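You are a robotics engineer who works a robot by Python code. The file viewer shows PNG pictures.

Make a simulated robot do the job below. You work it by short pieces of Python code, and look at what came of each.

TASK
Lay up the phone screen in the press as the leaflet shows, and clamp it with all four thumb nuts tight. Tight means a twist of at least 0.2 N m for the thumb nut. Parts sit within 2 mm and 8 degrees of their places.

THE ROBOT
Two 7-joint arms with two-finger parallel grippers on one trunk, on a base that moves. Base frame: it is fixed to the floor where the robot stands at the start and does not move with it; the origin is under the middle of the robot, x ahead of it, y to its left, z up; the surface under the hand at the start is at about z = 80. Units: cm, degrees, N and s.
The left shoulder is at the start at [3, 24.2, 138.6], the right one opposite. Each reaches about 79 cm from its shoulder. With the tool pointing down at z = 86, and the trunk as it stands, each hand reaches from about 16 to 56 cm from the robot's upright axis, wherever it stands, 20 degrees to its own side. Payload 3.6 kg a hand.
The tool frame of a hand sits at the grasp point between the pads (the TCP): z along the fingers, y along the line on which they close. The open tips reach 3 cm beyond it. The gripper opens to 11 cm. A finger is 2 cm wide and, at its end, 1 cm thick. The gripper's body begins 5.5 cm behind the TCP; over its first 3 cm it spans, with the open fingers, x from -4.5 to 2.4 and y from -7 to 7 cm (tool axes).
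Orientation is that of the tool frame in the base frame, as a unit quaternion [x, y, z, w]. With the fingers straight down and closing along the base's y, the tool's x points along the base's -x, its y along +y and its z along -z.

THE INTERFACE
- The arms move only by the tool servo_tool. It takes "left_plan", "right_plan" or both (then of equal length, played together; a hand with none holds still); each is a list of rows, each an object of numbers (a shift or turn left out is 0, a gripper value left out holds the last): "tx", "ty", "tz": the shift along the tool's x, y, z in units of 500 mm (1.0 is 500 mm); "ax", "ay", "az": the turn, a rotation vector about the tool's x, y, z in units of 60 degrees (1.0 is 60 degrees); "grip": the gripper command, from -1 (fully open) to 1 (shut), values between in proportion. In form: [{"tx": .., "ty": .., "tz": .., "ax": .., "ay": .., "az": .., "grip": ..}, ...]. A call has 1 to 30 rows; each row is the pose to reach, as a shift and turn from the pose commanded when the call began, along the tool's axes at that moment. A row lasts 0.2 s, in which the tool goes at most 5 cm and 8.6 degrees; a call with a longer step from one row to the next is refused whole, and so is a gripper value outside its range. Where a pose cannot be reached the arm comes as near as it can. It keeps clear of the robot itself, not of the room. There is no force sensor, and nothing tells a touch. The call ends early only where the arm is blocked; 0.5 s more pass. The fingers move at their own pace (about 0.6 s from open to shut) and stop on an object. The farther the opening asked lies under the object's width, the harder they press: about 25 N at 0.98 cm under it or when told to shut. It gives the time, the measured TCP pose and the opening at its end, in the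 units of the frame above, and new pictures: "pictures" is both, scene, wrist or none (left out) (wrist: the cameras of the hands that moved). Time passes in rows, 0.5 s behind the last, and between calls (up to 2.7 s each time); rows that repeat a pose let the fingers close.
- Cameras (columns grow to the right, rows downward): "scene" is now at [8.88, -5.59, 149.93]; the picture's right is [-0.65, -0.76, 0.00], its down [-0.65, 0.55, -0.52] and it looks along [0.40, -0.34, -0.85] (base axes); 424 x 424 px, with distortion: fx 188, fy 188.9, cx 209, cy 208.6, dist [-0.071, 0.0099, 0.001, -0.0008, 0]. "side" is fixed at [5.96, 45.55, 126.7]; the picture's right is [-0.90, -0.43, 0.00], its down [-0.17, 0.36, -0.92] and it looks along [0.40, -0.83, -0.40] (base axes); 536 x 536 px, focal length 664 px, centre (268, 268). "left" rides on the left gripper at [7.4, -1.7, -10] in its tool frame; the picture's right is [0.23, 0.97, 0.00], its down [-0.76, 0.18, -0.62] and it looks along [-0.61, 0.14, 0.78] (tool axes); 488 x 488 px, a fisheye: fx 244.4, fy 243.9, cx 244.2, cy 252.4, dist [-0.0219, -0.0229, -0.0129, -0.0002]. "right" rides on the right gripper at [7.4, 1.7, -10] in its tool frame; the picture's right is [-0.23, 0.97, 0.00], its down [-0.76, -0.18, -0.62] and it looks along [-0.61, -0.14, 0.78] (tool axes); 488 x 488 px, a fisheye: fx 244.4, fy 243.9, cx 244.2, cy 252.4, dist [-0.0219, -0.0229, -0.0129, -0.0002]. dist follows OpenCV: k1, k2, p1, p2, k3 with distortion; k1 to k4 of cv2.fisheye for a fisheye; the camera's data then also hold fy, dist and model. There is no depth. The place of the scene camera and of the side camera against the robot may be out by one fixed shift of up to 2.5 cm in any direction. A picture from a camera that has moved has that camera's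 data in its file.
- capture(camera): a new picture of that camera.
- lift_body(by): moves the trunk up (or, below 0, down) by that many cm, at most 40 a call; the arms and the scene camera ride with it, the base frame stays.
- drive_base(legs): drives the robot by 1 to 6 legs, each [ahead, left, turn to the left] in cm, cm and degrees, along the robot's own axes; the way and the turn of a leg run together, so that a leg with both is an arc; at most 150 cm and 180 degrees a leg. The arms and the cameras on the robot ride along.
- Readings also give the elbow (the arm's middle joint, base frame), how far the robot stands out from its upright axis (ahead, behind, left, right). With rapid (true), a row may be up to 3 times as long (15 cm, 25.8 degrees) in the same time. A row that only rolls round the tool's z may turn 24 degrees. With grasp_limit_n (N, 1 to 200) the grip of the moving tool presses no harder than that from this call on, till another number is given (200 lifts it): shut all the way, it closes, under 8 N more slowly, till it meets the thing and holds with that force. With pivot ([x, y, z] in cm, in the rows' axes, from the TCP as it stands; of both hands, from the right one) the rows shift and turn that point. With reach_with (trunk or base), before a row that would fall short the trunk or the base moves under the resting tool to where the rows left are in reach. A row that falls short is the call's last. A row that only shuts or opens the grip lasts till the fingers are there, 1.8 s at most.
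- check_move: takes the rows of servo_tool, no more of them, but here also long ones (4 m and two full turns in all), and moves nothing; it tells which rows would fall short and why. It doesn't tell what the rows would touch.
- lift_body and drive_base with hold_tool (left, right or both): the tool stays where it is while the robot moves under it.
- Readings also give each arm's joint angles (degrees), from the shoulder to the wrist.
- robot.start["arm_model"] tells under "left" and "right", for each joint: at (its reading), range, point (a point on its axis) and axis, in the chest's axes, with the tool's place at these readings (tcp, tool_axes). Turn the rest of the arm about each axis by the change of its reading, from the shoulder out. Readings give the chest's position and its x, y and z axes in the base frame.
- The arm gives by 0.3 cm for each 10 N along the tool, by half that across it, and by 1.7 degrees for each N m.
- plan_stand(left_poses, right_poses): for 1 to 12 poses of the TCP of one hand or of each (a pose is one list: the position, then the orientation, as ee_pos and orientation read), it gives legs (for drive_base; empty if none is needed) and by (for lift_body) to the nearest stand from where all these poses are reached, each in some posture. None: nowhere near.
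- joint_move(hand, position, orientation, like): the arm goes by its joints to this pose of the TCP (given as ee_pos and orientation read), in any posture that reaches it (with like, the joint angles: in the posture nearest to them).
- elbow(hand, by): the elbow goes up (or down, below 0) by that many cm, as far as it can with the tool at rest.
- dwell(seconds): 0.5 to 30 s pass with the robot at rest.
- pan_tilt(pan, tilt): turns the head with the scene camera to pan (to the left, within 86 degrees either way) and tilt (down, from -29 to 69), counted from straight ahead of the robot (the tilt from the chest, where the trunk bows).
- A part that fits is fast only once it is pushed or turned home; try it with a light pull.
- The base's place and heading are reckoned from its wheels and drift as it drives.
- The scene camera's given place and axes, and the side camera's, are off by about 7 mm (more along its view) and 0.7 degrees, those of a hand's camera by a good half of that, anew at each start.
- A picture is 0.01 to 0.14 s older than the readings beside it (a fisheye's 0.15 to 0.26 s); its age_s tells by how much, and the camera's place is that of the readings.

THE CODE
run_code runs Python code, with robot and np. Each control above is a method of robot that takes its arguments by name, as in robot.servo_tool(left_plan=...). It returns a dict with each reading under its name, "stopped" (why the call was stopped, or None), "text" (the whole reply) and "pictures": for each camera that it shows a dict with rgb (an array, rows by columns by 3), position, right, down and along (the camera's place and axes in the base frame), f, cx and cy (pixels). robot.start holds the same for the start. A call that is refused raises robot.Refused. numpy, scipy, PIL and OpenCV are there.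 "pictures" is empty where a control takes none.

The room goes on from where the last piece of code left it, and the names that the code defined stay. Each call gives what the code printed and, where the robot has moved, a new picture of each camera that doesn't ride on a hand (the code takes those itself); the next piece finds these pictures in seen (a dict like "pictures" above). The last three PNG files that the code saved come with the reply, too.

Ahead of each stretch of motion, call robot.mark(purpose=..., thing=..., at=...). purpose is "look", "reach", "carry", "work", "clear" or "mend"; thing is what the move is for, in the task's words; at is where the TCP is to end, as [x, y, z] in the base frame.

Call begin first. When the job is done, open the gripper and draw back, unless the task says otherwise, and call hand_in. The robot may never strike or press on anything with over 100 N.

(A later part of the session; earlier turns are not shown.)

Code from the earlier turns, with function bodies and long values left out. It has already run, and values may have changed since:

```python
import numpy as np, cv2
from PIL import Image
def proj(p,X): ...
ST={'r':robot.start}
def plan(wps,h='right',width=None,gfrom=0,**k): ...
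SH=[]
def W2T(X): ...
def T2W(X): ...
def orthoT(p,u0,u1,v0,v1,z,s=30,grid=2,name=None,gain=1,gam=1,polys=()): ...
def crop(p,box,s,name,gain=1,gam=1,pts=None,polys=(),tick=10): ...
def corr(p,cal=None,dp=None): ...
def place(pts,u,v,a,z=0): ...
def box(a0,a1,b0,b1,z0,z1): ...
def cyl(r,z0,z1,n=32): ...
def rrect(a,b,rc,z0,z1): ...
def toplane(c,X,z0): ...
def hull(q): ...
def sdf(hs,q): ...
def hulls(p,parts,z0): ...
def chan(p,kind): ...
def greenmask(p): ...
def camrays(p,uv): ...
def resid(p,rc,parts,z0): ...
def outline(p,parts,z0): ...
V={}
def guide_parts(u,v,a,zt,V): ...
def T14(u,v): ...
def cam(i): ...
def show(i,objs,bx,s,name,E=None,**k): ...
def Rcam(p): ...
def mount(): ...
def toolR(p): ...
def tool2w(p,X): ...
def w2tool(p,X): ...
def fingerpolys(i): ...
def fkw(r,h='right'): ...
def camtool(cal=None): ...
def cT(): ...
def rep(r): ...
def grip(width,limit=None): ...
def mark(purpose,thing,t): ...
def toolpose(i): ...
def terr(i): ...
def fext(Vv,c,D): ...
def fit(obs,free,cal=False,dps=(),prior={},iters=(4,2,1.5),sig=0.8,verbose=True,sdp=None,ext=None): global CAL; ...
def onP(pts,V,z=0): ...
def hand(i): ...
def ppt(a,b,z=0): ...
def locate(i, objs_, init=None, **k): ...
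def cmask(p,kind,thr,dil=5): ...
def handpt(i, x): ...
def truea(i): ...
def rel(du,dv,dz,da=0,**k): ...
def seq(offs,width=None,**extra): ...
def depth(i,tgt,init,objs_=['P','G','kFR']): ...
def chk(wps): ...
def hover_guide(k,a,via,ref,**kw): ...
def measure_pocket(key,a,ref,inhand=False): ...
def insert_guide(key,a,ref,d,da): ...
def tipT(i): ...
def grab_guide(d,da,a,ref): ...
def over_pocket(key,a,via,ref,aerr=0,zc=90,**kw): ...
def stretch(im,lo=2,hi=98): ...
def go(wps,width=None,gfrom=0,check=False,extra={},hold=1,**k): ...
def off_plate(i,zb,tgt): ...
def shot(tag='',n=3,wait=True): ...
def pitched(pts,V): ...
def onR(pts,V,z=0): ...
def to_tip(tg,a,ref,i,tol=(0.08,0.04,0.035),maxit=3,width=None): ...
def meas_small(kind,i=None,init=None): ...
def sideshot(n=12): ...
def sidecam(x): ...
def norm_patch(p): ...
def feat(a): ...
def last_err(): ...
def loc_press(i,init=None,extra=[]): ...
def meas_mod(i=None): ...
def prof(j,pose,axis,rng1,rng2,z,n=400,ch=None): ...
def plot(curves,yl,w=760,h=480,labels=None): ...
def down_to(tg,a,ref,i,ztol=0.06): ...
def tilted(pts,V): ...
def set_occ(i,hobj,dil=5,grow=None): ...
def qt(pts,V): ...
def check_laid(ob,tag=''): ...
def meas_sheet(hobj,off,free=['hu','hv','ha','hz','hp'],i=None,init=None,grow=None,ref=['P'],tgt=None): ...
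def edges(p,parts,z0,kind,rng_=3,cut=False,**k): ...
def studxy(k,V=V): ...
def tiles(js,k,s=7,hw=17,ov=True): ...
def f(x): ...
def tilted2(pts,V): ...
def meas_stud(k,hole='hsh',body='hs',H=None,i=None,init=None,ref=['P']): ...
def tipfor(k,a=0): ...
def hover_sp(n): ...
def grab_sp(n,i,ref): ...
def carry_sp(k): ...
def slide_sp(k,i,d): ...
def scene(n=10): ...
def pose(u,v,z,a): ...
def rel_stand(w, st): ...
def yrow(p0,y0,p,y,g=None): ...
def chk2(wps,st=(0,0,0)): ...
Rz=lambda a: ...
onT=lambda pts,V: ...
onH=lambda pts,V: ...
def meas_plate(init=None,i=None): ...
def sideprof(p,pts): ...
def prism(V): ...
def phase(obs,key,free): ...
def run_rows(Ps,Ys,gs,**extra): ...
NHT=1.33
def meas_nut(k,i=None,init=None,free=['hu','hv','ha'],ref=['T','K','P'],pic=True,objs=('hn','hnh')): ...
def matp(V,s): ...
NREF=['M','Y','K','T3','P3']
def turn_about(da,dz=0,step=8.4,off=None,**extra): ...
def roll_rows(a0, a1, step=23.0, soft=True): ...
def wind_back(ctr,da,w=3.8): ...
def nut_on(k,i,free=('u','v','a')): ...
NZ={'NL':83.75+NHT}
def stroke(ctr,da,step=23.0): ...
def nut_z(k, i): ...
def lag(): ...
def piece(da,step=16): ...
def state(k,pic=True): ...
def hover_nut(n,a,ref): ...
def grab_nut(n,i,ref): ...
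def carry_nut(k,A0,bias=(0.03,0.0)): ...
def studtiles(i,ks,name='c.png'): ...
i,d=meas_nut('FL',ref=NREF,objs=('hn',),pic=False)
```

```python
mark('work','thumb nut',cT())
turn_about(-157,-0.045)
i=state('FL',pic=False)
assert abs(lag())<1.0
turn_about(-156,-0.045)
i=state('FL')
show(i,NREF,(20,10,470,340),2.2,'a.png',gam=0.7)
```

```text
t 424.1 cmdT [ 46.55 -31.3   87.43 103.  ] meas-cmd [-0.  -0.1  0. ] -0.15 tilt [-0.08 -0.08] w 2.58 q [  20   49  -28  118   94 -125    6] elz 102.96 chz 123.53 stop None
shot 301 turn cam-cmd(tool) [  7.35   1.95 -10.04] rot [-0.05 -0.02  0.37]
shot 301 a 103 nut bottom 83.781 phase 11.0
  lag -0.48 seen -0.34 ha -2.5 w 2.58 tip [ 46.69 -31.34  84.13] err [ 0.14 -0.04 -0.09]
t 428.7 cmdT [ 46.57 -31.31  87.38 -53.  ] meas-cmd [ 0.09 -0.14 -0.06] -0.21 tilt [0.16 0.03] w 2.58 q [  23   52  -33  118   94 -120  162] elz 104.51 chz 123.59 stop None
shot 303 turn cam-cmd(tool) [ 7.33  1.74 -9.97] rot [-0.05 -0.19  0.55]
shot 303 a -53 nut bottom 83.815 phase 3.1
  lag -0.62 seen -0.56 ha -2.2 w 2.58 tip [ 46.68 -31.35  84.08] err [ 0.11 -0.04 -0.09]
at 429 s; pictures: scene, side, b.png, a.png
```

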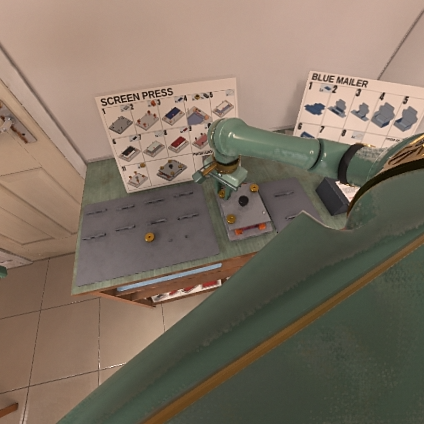

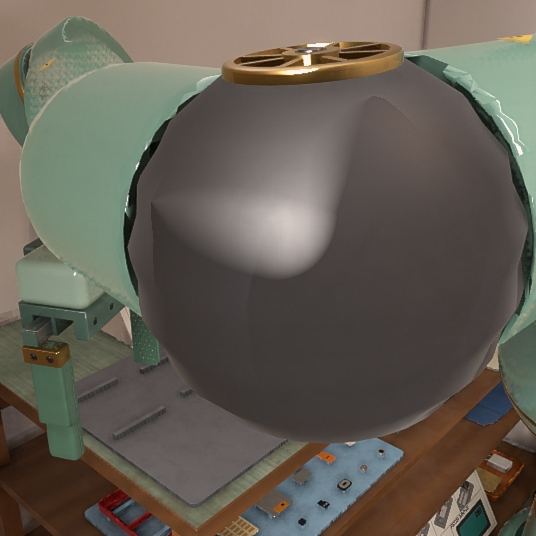

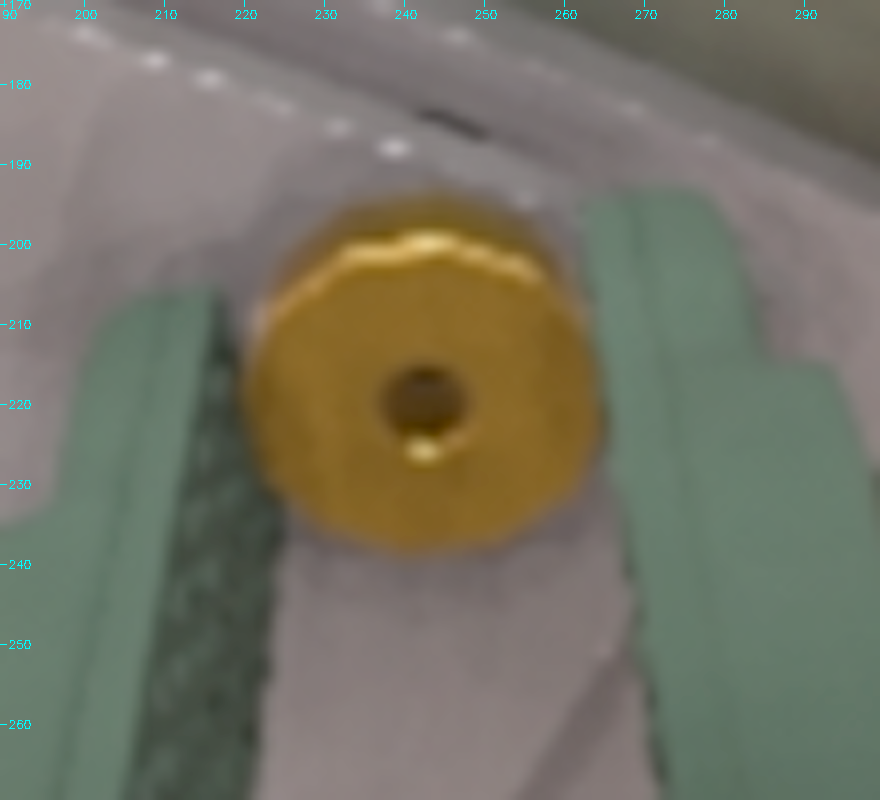

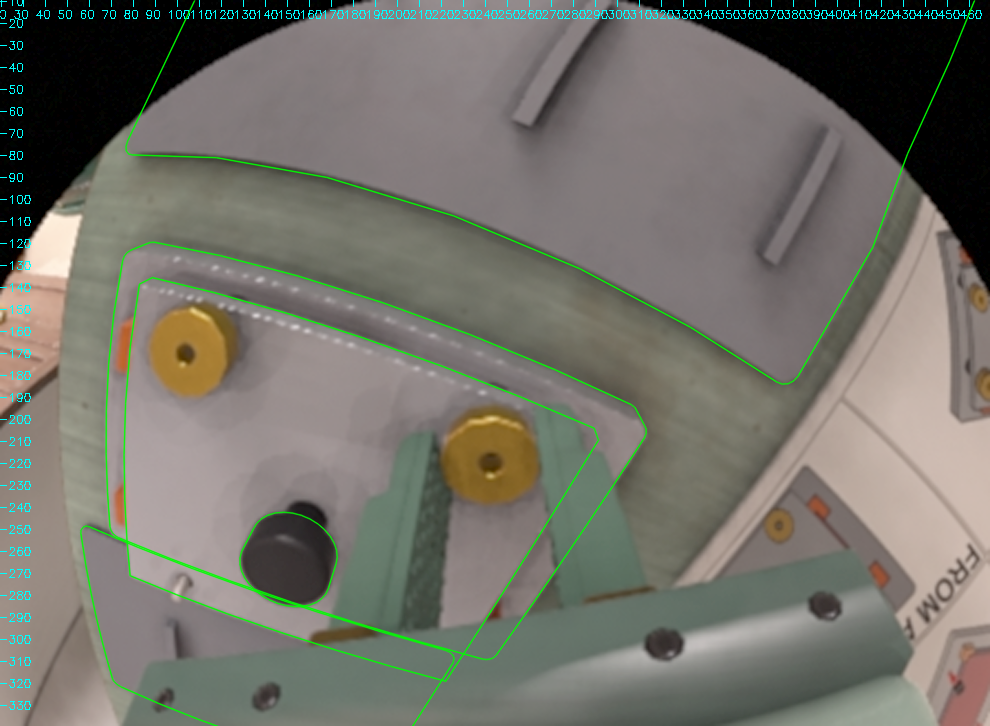

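```python
CT=[46.57,-31.33,87.33]
NZ['FL']=83.745+NHT
mark('work','thumb nut',CT)
wind_back(CT,330)
i=shot('open',n=6);locate(i,NREF,init=[0.1,0.0,-0.2,0]);nut_on('FL',i);print(V['hu'],V['hv'],V['ha'],terr(i))
```

```text
t 433.4 cmdT [ 46.57 -31.33  87.33 277.  ] meas-cmd [-0.18 -0.08 -0.11] 0.16 tilt [0.02 0.32] w 3.77 q [  17   45  -24  118   94 -130 -168] elz 101.74 chz 123.64 stop None
shot 305 open cam-cmd(tool) [ 7.35  1.64 -9.92] rot [-0.    0.31  0.21]
dp 305 [ 0.04  0.04  0.08  0.21  0.02 -0.06] true-cmd [-0.02  0.06 -0.23  0.34  0.08 -0.13]
res 305M:89/0.48 305K:3/0.45 305T3:101/0.17 305P3:141/0.37
hu=0.096(0.01) hv=0.093(0.01) ha=-2.763(1.83)
res 306hn:119/0.23
tip [ 46.55 -31.27  83.89] nut - stud [-0.02 -0.04]
0.09602501079728018 0.093229375025137 -2.7629887590016553 [-0.02243352  0.06295862 -0.23395427  0.34026756  0.07913705 -0.12835522]
at 434 s; pictures: scene, side, b.png
```

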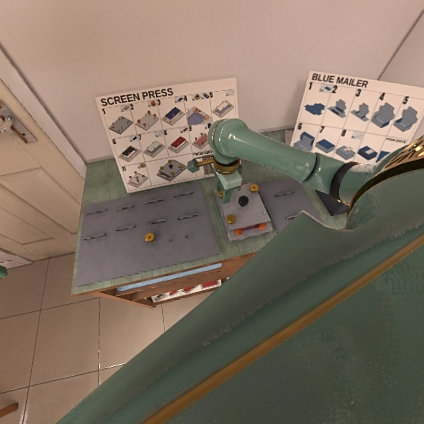

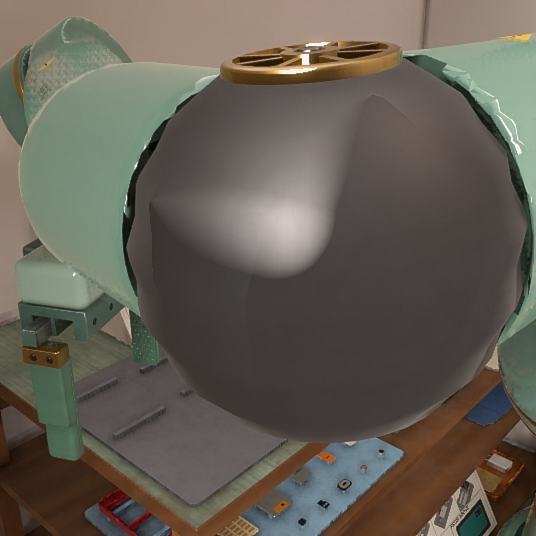

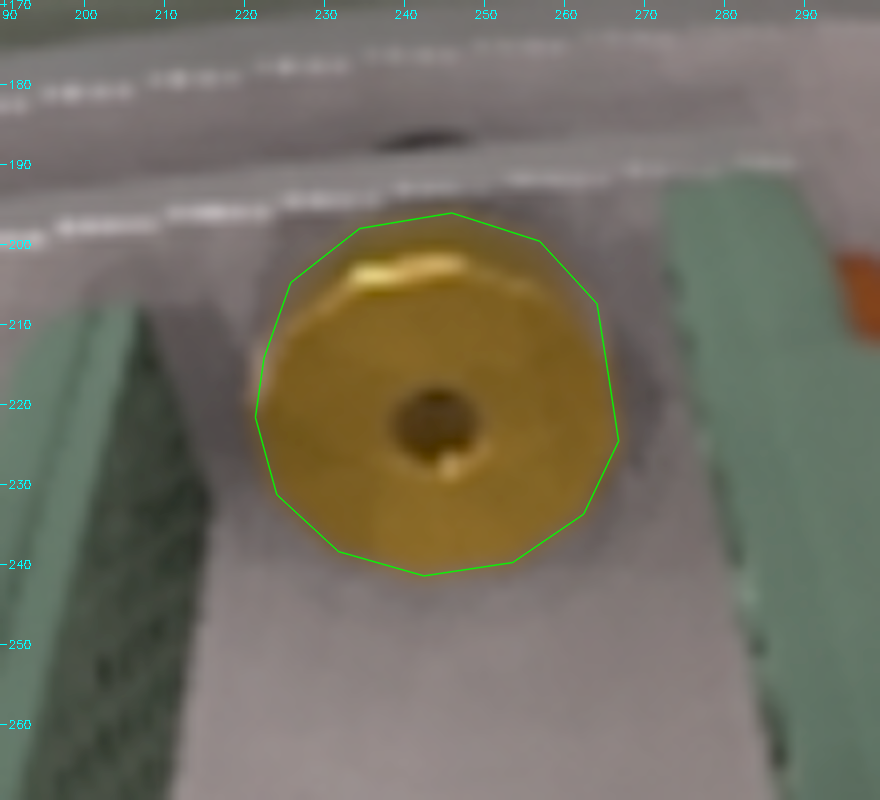

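```python
CT=[46.60,-31.355,87.33]
stroke(CT,-330)
V.update(hu=0.04,hv=0.02);i=state('FL',pic=False)
assert lag()<0.2
wind_back(CT,330)
stroke(CT,-330)
V['hz']-=0.05;i=state('FL')
```

```text
t 438.1 cmdT [ 46.6  -31.36  87.33 -53.  ] meas-cmd [-0.09 -0.03 -0.17] -0.21 tilt [-0.15  0.38] w 2.44 q [  22   51  -32  118   94 -120  161] elz 104.23 chz 123.6 stop None
shot 307 turn cam-cmd(tool) [ 7.42  1.58 -9.93] rot [-0.03  0.18  0.28]
shot 307 a -53 nut bottom 83.711 phase 2.4
  lag -0.3 seen -0.33 ha -4.6 w 2.44 tip [ 46.61 -31.26  83.87] err [ 0.01  0.09 -0.25]
t 442.9 cmdT [ 46.6  -31.36  87.33 277.  ] meas-cmd [-0.03 -0.14  0.05] 0.25 tilt [-0.22  0.26] w 3.84 q [  17   45  -23  118   95 -131 -168] elz 101.43 chz 123.57 stop None
t 447.0 cmdT [ 46.6  -31.36  87.33 -53.  ] meas-cmd [-0.09 -0.04 -0.19] -0.21 tilt [-0.22  0.29] w 2.54 q [  22   52  -32  118   94 -120  161] elz 104.33 chz 123.55 stop None
shot 309 turn cam-cmd(tool) [ 7.42  1.68 -9.82] rot [-0.05  0.26  0.1 ]
shot 309 a -53 nut bottom 83.622 phase 3.2
  lag -0.05 seen -0.1 ha -3.7 w 2.54 tip [ 46.64 -31.3   83.82] err [ 0.04  0.06 -0.3 ]
at 447 s; pictures: scene, side, b.png
```

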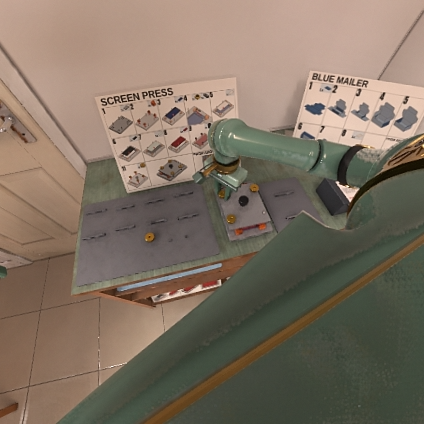

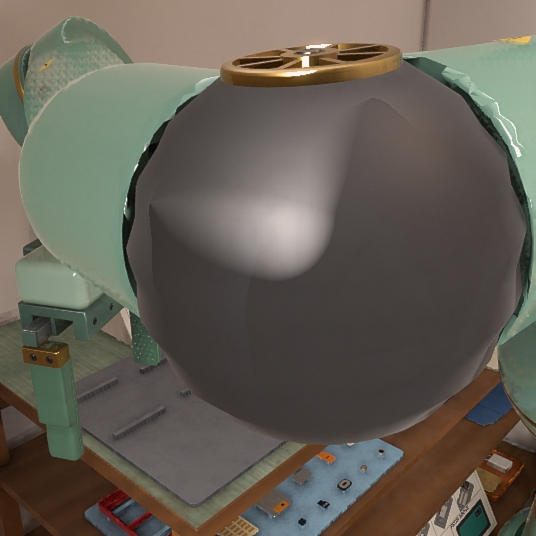

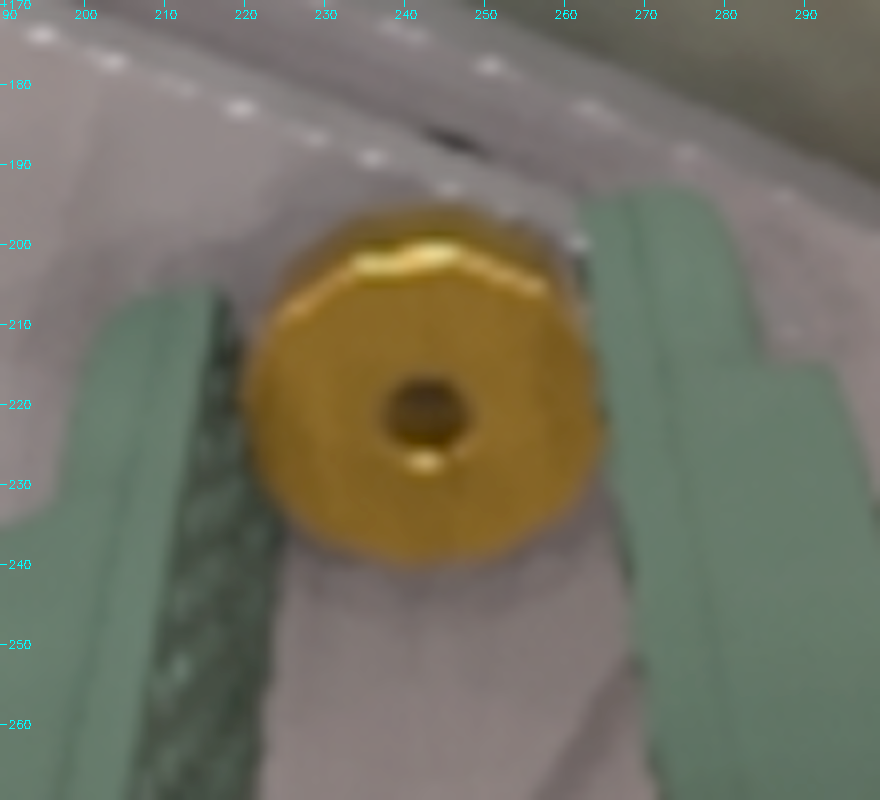

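```python
wind_back(CT,330)
stroke(CT,-330)
V['hz']-=0.05;i=state('FL',pic=False)
assert tipT(i)[2]>83.7
wind_back(CT,330)
stroke(CT,-225,step=20)
i=state('FL',pic=False)
piece(-15,step=7.5);i=state('FL',pic=False)
piece(-15,step=7.5);i=state('FL')
```

```text
t 451.7 cmdT [ 46.6  -31.36  87.33 277.  ] meas-cmd [-0.28 -0.05 -0.12] 0.09 tilt [-0.4   0.11] w 3.75 q [  18   45  -24  118   95 -130 -168] elz 101.78 chz 123.59 stop None
t 455.7 cmdT [ 46.6  -31.36  87.33 -53.  ] meas-cmd [-0.06 -0.04 -0.19] -0.05 tilt [0. 0.] w 2.59 q [  22   52  -33  118   93 -120  161] elz 104.13 chz 123.62 stop None
shot 311 turn cam-cmd(tool) [ 7.29  1.59 -9.86] rot [-0.11  0.28  0.27]
shot 311 a -53 nut bottom 83.542 phase 2.4
  lag -0.37 seen -0.29 ha -3.7 w 2.59 tip [ 46.68 -31.35  83.84] err [ 0.08  0.   -0.28]
t 460.3 cmdT [ 46.6  -31.36  87.33 277.  ] meas-cmd [-0.1  -0.01 -0.14] -0.07 tilt [-0.07  0.09] w 3.75 q [  17   45  -23  118   94 -130 -168] elz 101.52 chz 123.65 stop None
t 463.7 cmdT [ 46.6  -31.36  87.33  52.  ] meas-cmd [-0.1   0.01 -0.17] 0.58 tilt [ 0.04 -0.11] w 2.55 q [  21   50  -30  118   93 -123   56] elz 103.56 chz 123.61 stop None
shot 313 turn cam-cmd(tool) [ 7.47  1.89 -9.81] rot [ 0.05 -0.05 -0.31]
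shot 313 a 52 nut bottom 83.458 phase 14.4
  lag 0.32 seen 0.42 ha -11.8 w 2.51 tip [ 46.65 -31.43  83.88] err [ 0.06 -0.08 -0.24]
t 465.0 cmdT [ 46.6  -31.36  87.33  37.  ] meas-cmd [-0.01  0.02 -0.14] -0.08 tilt [-0.23 -0.04] w 2.6 q [  22   50  -31  118   94 -122   72] elz 103.78 chz 123.61 stop None
shot 315 turn cam-cmd(tool) [ 7.32  1.88 -9.87] rot [0.   0.11 0.17]
shot 315 a 37 nut bottom 83.461 phase 4.4
  lag -0.2 seen -0.19 ha 4.7 w 2.59 tip [ 46.68 -31.4   83.9 ] err [ 0.08 -0.04 -0.22]
t 466.2 cmdT [ 46.6  -31.36  87.33  22.  ] meas-cmd [-0.01 -0.   -0.14] -0.21 tilt [-0.12  0.11] w 2.43 q [  21   50  -31  118   94 -122   87] elz 103.56 chz 123.57 stop None
shot 317 turn cam-cmd(tool) [ 7.3   1.74 -9.77] rot [-0.16  0.11  0.39]
shot 317 a 22 nut bottom 83.493 phase 13.2
  lag -0.33 seen -0.4 ha 11.6 w 2.42 tip [ 46.65 -31.39  83.91] err [ 0.05 -0.03 -0.21]
at 467 s; pictures: scene, side, b.png
```

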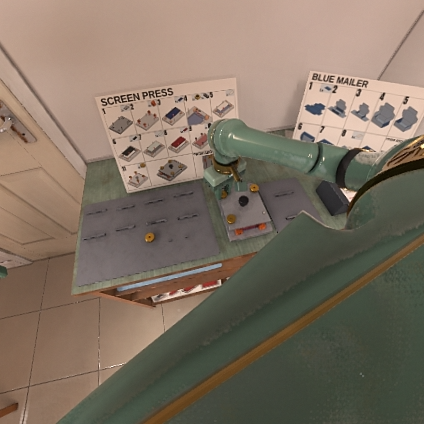

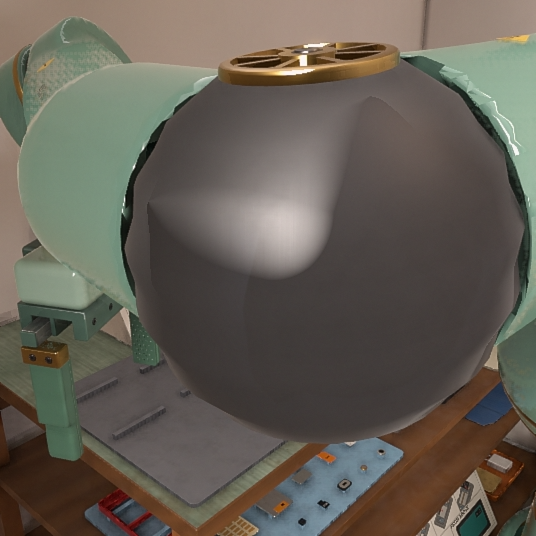

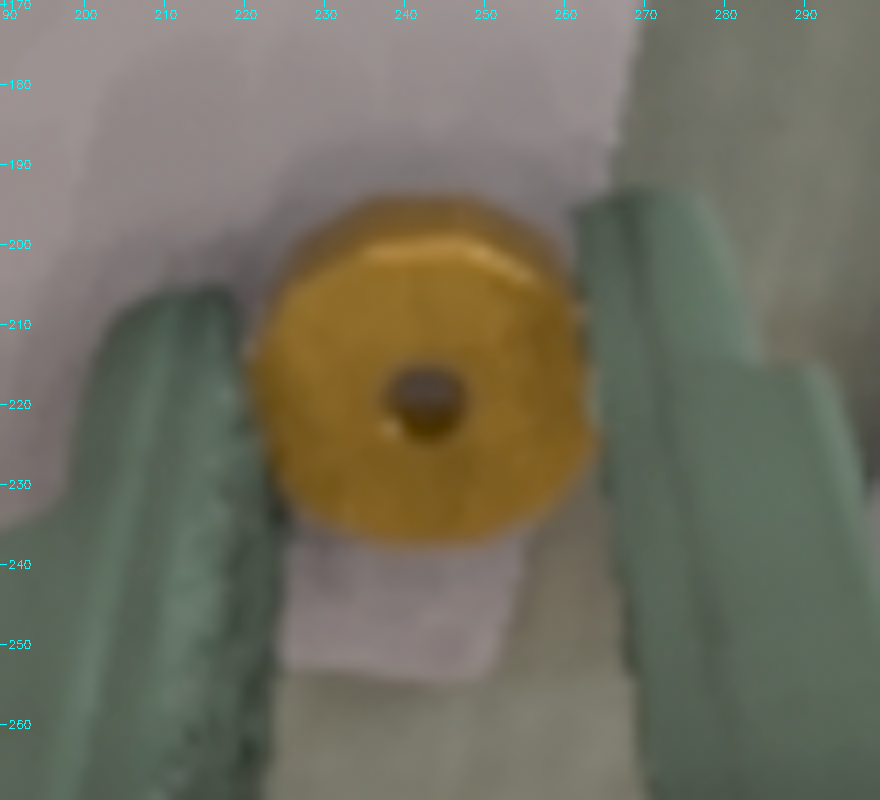

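```python
I=[311,313,315,317]
rows=[]
for i in I:
    a=crop(SH[i],(215,187,270,245),7,None,gam=0.7,tick=0);rows.append(a)
Image.fromarray(np.hstack(rows)).save('a.png')
# unwrap the top face of the nut into polar form to read the phase of its corners
import cv2
def polar(i,z,cxy,name=None):
    th=np.radians(np.arange(0,360,1.0));rs=np.linspace(0.9,1.6,71)
    P=np.stack([cxy[0]+np.outer(rs,np.cos(th)),cxy[1]+np.outer(rs,np.sin(th)),np.full((len(rs),len(th)),z)],-1).reshape(-1,3)
    px=proj(cam(i),np.array([T2W(p) for p in P])).reshape(len(rs),len(th),2).astype(np.float32)
    return cv2.remap(SH[i]['rgb'].astype(np.float32),px[...,0],px[...,1],cv2.INTER_CUBIC)
def topview(i,z,cxy,R=2.0,n=400):
    g=np.linspace(-R,R,n);U,W=np.meshgrid(-g,-g,indexing='ij')
    P=np.stack([cxy[0]+U,cxy[1]+W,np.full(U.shape,z)],-1).reshape(-1,3)
    A=np.array([T2W(np.array(x,float)) for x in ([0,0,0],[1,0,0],[0,1,0],[0,0,1])]);Wp=A[0]+P@(A[1:]-A[0])
    px=proj(cam(i),Wp).reshape(n,n,2).astype(np.float32)
    im=cv2.remap(SH[i]['rgb'].astype(np.float32),px[...,0],px[...,1],cv2.INTER_CUBIC)
    return (255*np.clip(im/255,0,1)**0.7).astype(np.uint8)
Image.fromarray(np.hstack([topview(i,83.46+NHT,(46.66,-31.35)) for i in I])).save('b.png')
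```

```text
at 467 s; pictures: a.png, b.png
```

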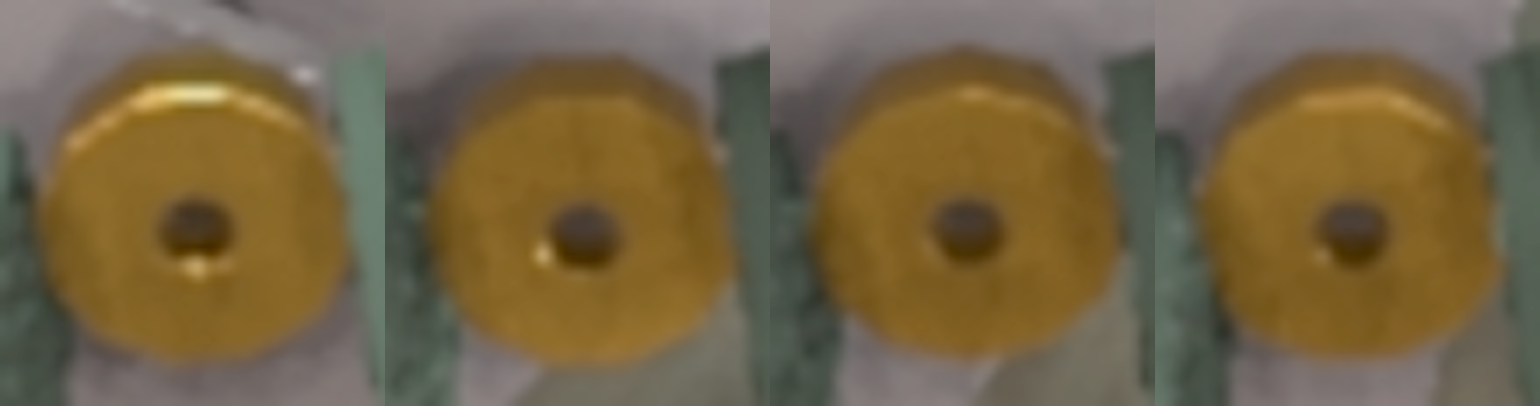

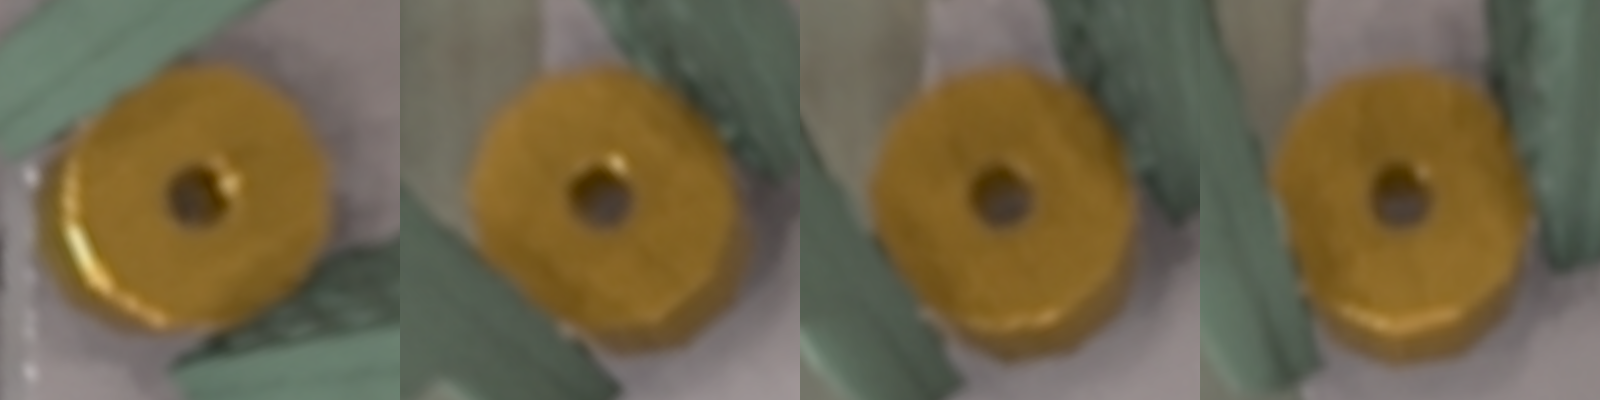

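```python
piece(-45,step=15);i=state('FL',pic=False)
Image.fromarray(np.hstack([topview(j,83.46+NHT,(46.66,-31.35)) for j in (313,315,317,i)])).save('b.png')
```

```text
t 467.7 cmdT [ 46.6  -31.36  87.33 -23.  ] meas-cmd [-0.05 -0.   -0.15] -0.3 tilt [-0.22  0.08] w 2.43 q [  22   51  -32  117   93 -121  132] elz 103.83 chz 123.8 stop None
shot 319 turn cam-cmd(tool) [ 7.44  1.67 -9.85] rot [0.08 0.04 0.44]
shot 319 a -23 nut bottom 83.507 phase 8.3
  lag -0.45 seen -0.43 ha 3.9 w 2.42 tip [ 46.6  -31.33  83.86] err [ 0.    0.02 -0.26]
at 468 s; pictures: scene, side, b.png
```

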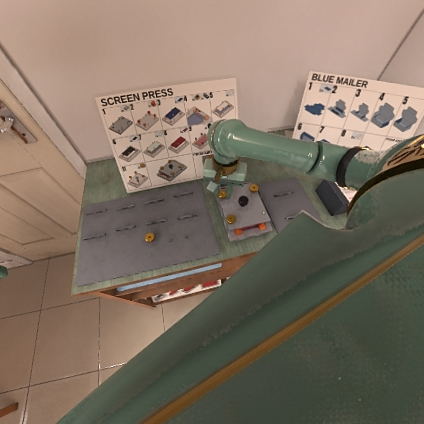

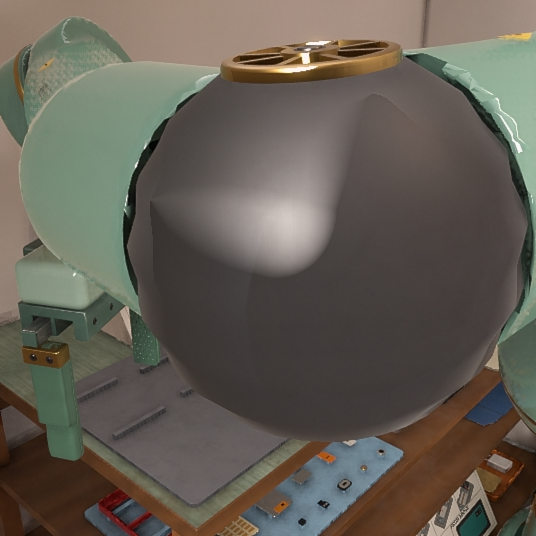

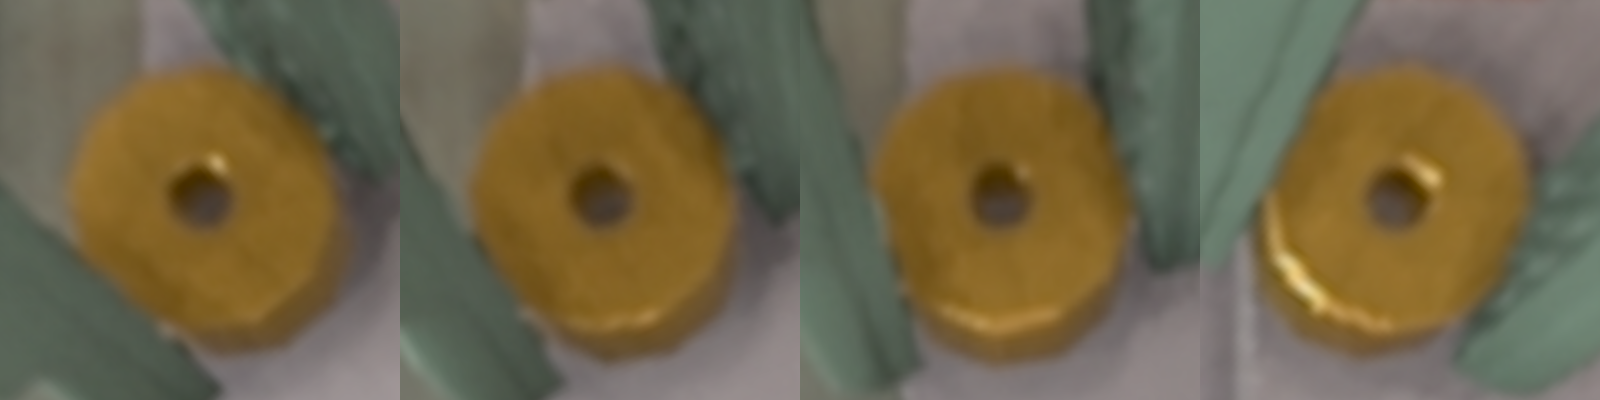

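```python
REF=['Nh0','N0','M']
i=hover_nut(0,146,REF)
```

```text
t 468.8 cmdT [ 46.6  -31.36  87.33 -23.  ] meas-cmd [-0.05  0.08 -0.28] -0.45 tilt [-0.22  0.08] w 3.95 q [  22   51  -32  117   93 -121  132] elz 103.83 chz 123.78 stop None
t 473.9 cmdT [ 39.14  -6.75  85.7  146.  ] meas-cmd [-0.07 -0.08 -0.06] -0.09 tilt [-0.32  0.4 ] w 4.07 q [  40   12  -54   97   86 -135  -12] elz 98.56 chz 123.6 stop None
shot 321 n0 hover cam-cmd(tool) [ 7.34  1.7  -9.87] rot [-0.06 -0.42  0.18]
dp 321 [ 0.05 -0.2   0.14  0.11 -0.23 -0.12] true-cmd [ 0.12  0.03 -0.25  0.29  0.2  -0.03]
res 321Nh0:33/0.18 321N0:79/0.24 321M:170/0.30
[39.27 -6.73 82.24] 145.96601091766607
at 474 s; pictures: scene, side, a.png
```

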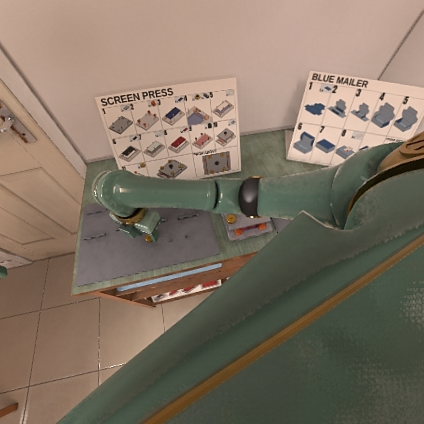

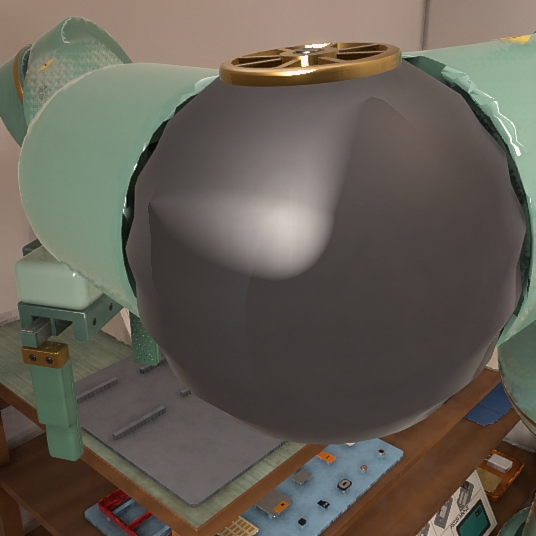

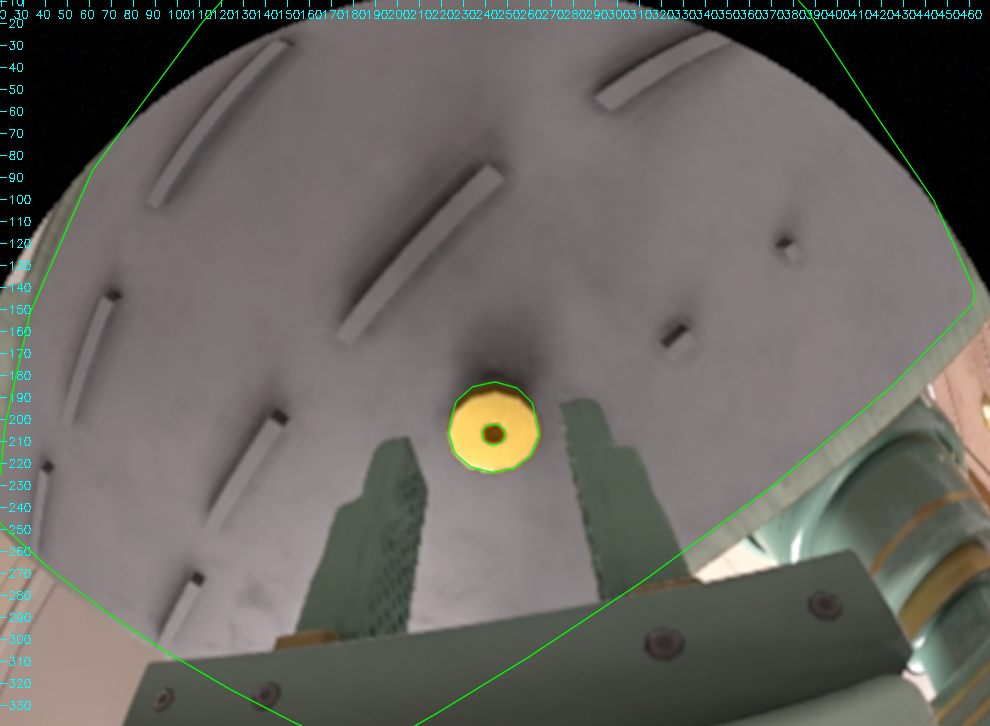

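```python
i=grab_nut(0,i,REF)
i,d=carry_nut('NR',256,bias=(-0.07,-0.03))
studtiles(i,['NR','FL','FR','NL']);print(terr(i),V['hu'],V['hv'],V['hz'])
```

```text
t 475.2 cmdT [ 39.09  -6.81  84.01 146.  ] meas-cmd [ 0.02 -0.07 -0.31] -0.2 tilt [-0.15 -0.06] w 4.07 q [  38   11  -54   95   81 -132  -16] elz 97.76 chz 123.62 stop None
shot 322 n0 down cam-cmd(tool) [ 7.29  1.88 -9.78] rot [ 0.03 -0.19  0.16]
dp 322 [ 0.12 -0.23  0.07  0.16 -0.11 -0.07] true-cmd [ 0.05  0.02 -0.31  0.31 -0.05 -0.1 ]
tip [39.14 -6.79 80.48] in hand [-0.02 -0.03 -2.17]
t 476.2 cmdT [ 39.09  -6.81  84.01 146.  ] meas-cmd [ 0.03 -0.06 -0.3 ] -0.2 tilt [0.05 0.1 ] w 2.48 q [  38   11  -54   95   81 -132  -16] elz 97.76 chz 123.62 stop None
shot 323 n0 gripped cam-cmd(tool) [ 7.3   1.85 -9.75] rot [-0.   -0.17  0.17]
hu=0.026(0.01) hv=0.016(0.01) ha=0.163(1.93)
res 324hn:114/0.24
every row is in reach
t 480.6 cmdT [ 37.51 -41.92  88.28 256.  ] meas-cmd [-0.08  0.13 -0.12] -0.14 tilt [0.1  0.06] w 2.48 q [ -25   55    7  138   88 -116 -158] elz 107.15 chz 123.62 stop None
shot 325 nut NR cam-cmd(tool) [ 7.48  1.66 -9.93] rot [-0.08  0.01  0.09]
hu=0.005(0.01) hv=0.013(0.01) ha=-1.129(1.92)
res 326hn:111/0.17
dp 325 [ 0.16  0.03 -0.06  0.24 -0.03 -0.11] true-cmd [ 0.1   0.16 -0.23  0.14 -0.01 -0.15]
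res 325M:11/0.79 325Y:44/0.34 325K:92/0.19 325T3:183/0.20 325P3:129/0.36
d [-0.037 -0.153] bottom z 84.55 tip [ 37.62 -41.76  84.84] a 255.85
[ 0.10389382  0.15962766 -0.2326611   0.14287256 -0.01175118 -0.14874286] 0.004558567367313408 0.013003109525189896 -2.166065327393077
at 481 s; pictures: scene, side, b.png, a.png
```

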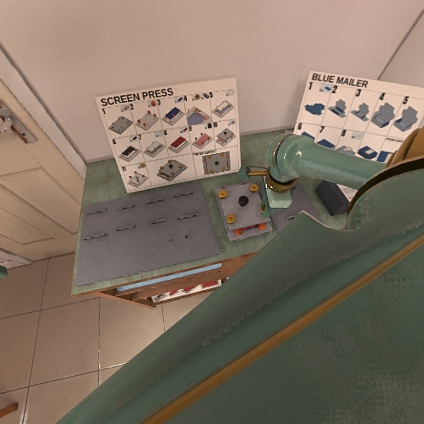

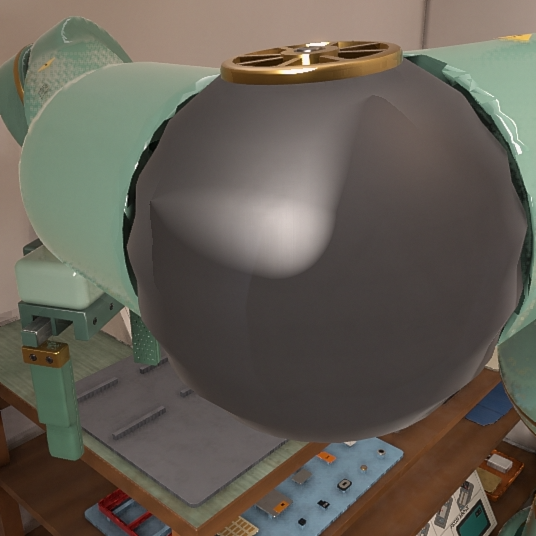

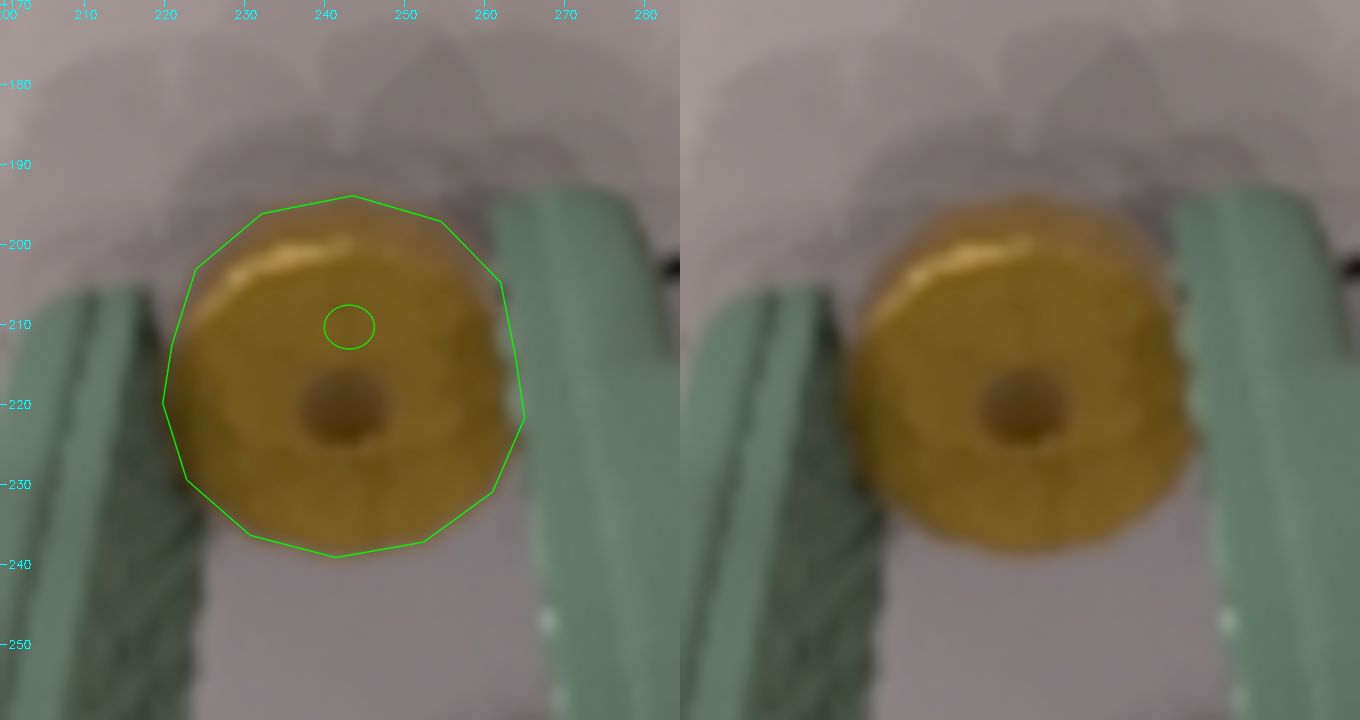

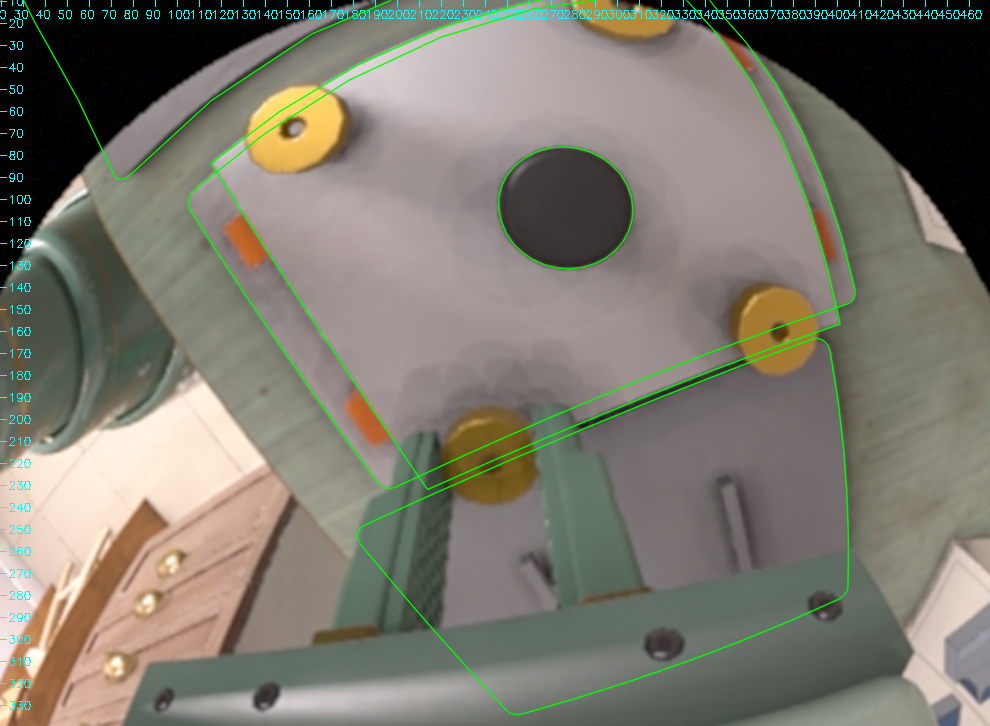

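```python
seq([[-0.03,-0.12,-0.05]])
i,d=meas_nut('NR',ref=NREF,objs=('hn',),pic=False)
print(cT(),terr(i),ST['r']['right_width'])
```

```text
t 481.6 cmdT [ 37.48 -42.04  88.23 256.  ] meas-cmd [-0.1   0.04 -0.12] -0.14 tilt [-0.06  0.1 ] w 2.48 q [ -26   55    8  138   88 -115 -158] elz 107.07 chz 123.62 stop None
shot 327 nut NR cam-cmd(tool) [ 7.46  1.62 -9.92] rot [-0.08  0.03 -0.01]
hu=0.003(0.01) hv=0.020(0.01) ha=-1.120(1.85)
res 328hn:104/0.13
dp 327 [ 0.15  0.08 -0.18  0.29 -0.04 -0.07] true-cmd [ 0.12  0.14 -0.21  0.14  0.03 -0.17]
res 327M:9/0.67 327Y:44/0.50 327K:92/0.20 327T3:180/0.20 327P3:129/0.40
d [-0.027 -0.014] bottom z 84.53 tip [ 37.6  -41.9   84.81] a 255.83
[ 37.48254458 -42.04135357  88.2322214  256.        ] [ 0.11757238  0.14108084 -0.20838249  0.14085872  0.02731967 -0.17056296] 2.48
at 482 s; pictures: scene, side
```

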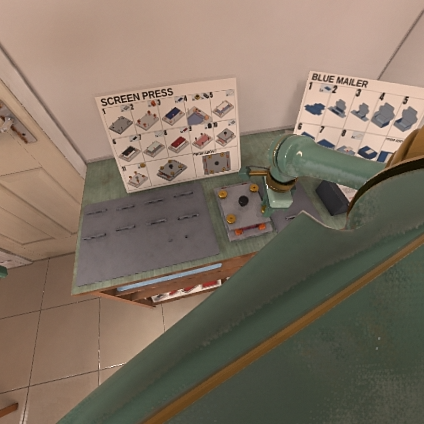

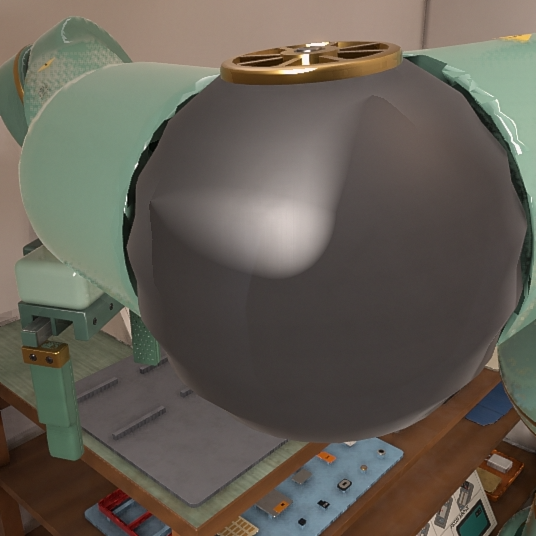

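```python
mark('carry','thumb nut',[37.47,-42.03,87.38])
seq([[-0.015,0.0,-0.2],[-0.015,0.0,-0.45]])
i,d=meas_nut('NR',ref=NREF,objs=('hn',),pic=False)
print(cT(),terr(i),ST['r']['right_width'])
b=handpt(i,[V['hu'],V['hv'],V['hz']-NHT])
if b[2]<84.2:
    seq([[d[0]*0.4,d[1]*0.4,-0.2],[d[0]*0.5,d[1]*0.5,-0.4]])
    i,d=meas_nut('NR',ref=NREF,objs=('hn',),pic=False)
    print(cT(),terr(i),ST['r']['right_width'])
```

```text
t 482.9 cmdT [ 37.47 -42.04  87.78 256.  ] meas-cmd [ 0.01  0.02 -0.07] -0.14 tilt [-0.06  0.1 ] w 2.48 q [ -26   54    7  137   87 -115 -159] elz 106.69 chz 123.62 stop None
shot 329 nut NR cam-cmd(tool) [ 7.36  1.54 -9.96] rot [-0.18 -0.02  0.01]
hu=0.005(0.01) hv=0.014(0.01) ha=-1.461(1.85)
res 330hn:111/0.13
dp 329 [ 0.22  0.09 -0.16  0.32  0.01 -0.04] true-cmd [ 0.04  0.12 -0.14  0.12 -0.02 -0.17]
res 329M:7/0.42 329Y:47/0.31 329K:95/0.19 329T3:181/0.21 329P3:137/0.39
d [0.069 0.012] bottom z 84.15 tip [ 37.51 -41.92  84.44] a 255.83
[ 37.46754458 -42.04135357  87.7822214  256.        ] [ 0.04305968  0.11591135 -0.13577414  0.12188658 -0.02307805 -0.17245586] 2.48
t 483.8 cmdT [ 37.5  -42.04  87.38 256.  ] meas-cmd [-0.05  0.11  0.04] -0.14 tilt [-0.06  0.1 ] w 2.45 q [ -26   54    7  137   86 -115 -160] elz 106.8 chz 123.62 stop None
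shot 331 nut NR cam-cmd(tool) [  7.4    1.62 -10.04] rot [-0.09  0.03  0.05]
hu=-0.031(0.01) hv=0.039(0.01) ha=-6.073(2.03)
res 332hn:102/0.14
dp 331 [ 0.18  0.03 -0.15  0.25  0.02 -0.02] true-cmd [ 0.04  0.13 -0.03  0.17 -0.02 -0.2 ]
res 331M:4/1.04 331Y:40/0.38 331K:48/0.23 331T3:181/0.22 331P3:129/0.40
d [ 0.004 -0.041] bottom z 83.85 tip [ 37.54 -41.9   84.14] a 255.8
[ 37.5018788  -42.03541673  87.3822214  256.        ] [ 0.03965879  0.13460316 -0.03436279  0.17367746 -0.01559485 -0.20282585] 2.42
at 484 s; pictures: scene, side
```

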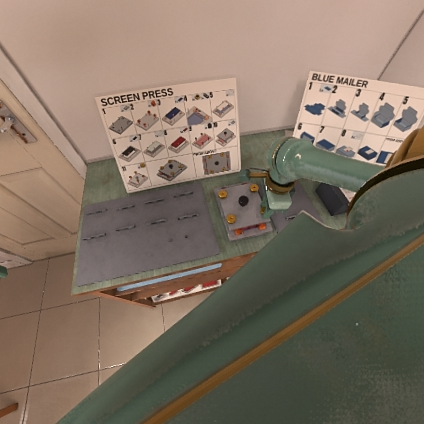

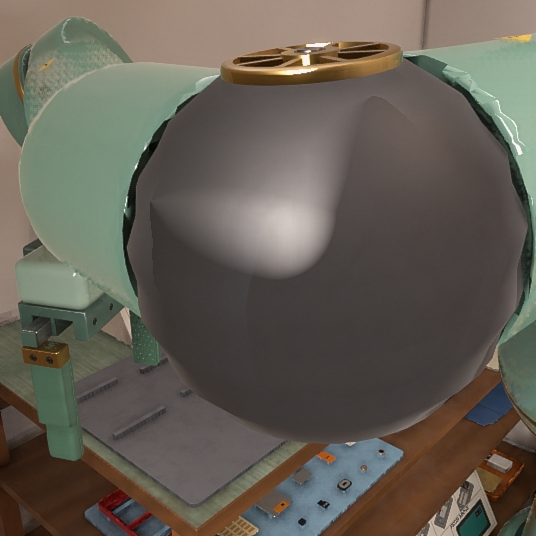

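```python
mark('work','thumb nut',cT())
turn_about(-160,-0.04)
i=state('NR',pic=False)
assert abs(lag())<1.0
turn_about(-160,-0.045)
i=state('NR')
show(i,NREF,(20,10,470,340),2.2,'a.png',gam=0.7)
```

```text
t 488.8 cmdT [ 37.55 -41.9   87.34  96.  ] meas-cmd [-0.14 -0.02  0.06] 0.11 tilt [0.1  0.24] w 2.42 q [ -24   49    9  137   88 -121    0] elz 104.26 chz 123.65 stop None
shot 333 turn cam-cmd(tool) [  7.4    1.91 -10.06] rot [-0.04 -0.29 -0.02]
shot 333 a 96 nut bottom 83.771 phase 2.2
  lag 0.11 seen -0.19 ha -4.9 w 2.42 tip [ 37.59 -41.9   84.09] err [ 0.04 -0.   -0.04]
t 493.7 cmdT [ 37.55 -42.03  87.3  -64.  ] meas-cmd [-0.09  0.04  0.08] -0.1 tilt [-0.09  0.07] w 2.41 q [ -24   46    9  136   88 -124  160] elz 103.25 chz 123.69 stop None
shot 335 turn cam-cmd(tool) [  7.54   1.68 -10.14] rot [-0.17 -0.07  0.21]
shot 335 a -64 nut bottom 83.734 phase 21.4
  lag -0.17 seen -0.14 ha -4.1 w 2.41 tip [ 37.57 -41.92  84.07] err [ 0.02  0.1  -0.02]
at 494 s; pictures: scene, side, b.png, a.png
```

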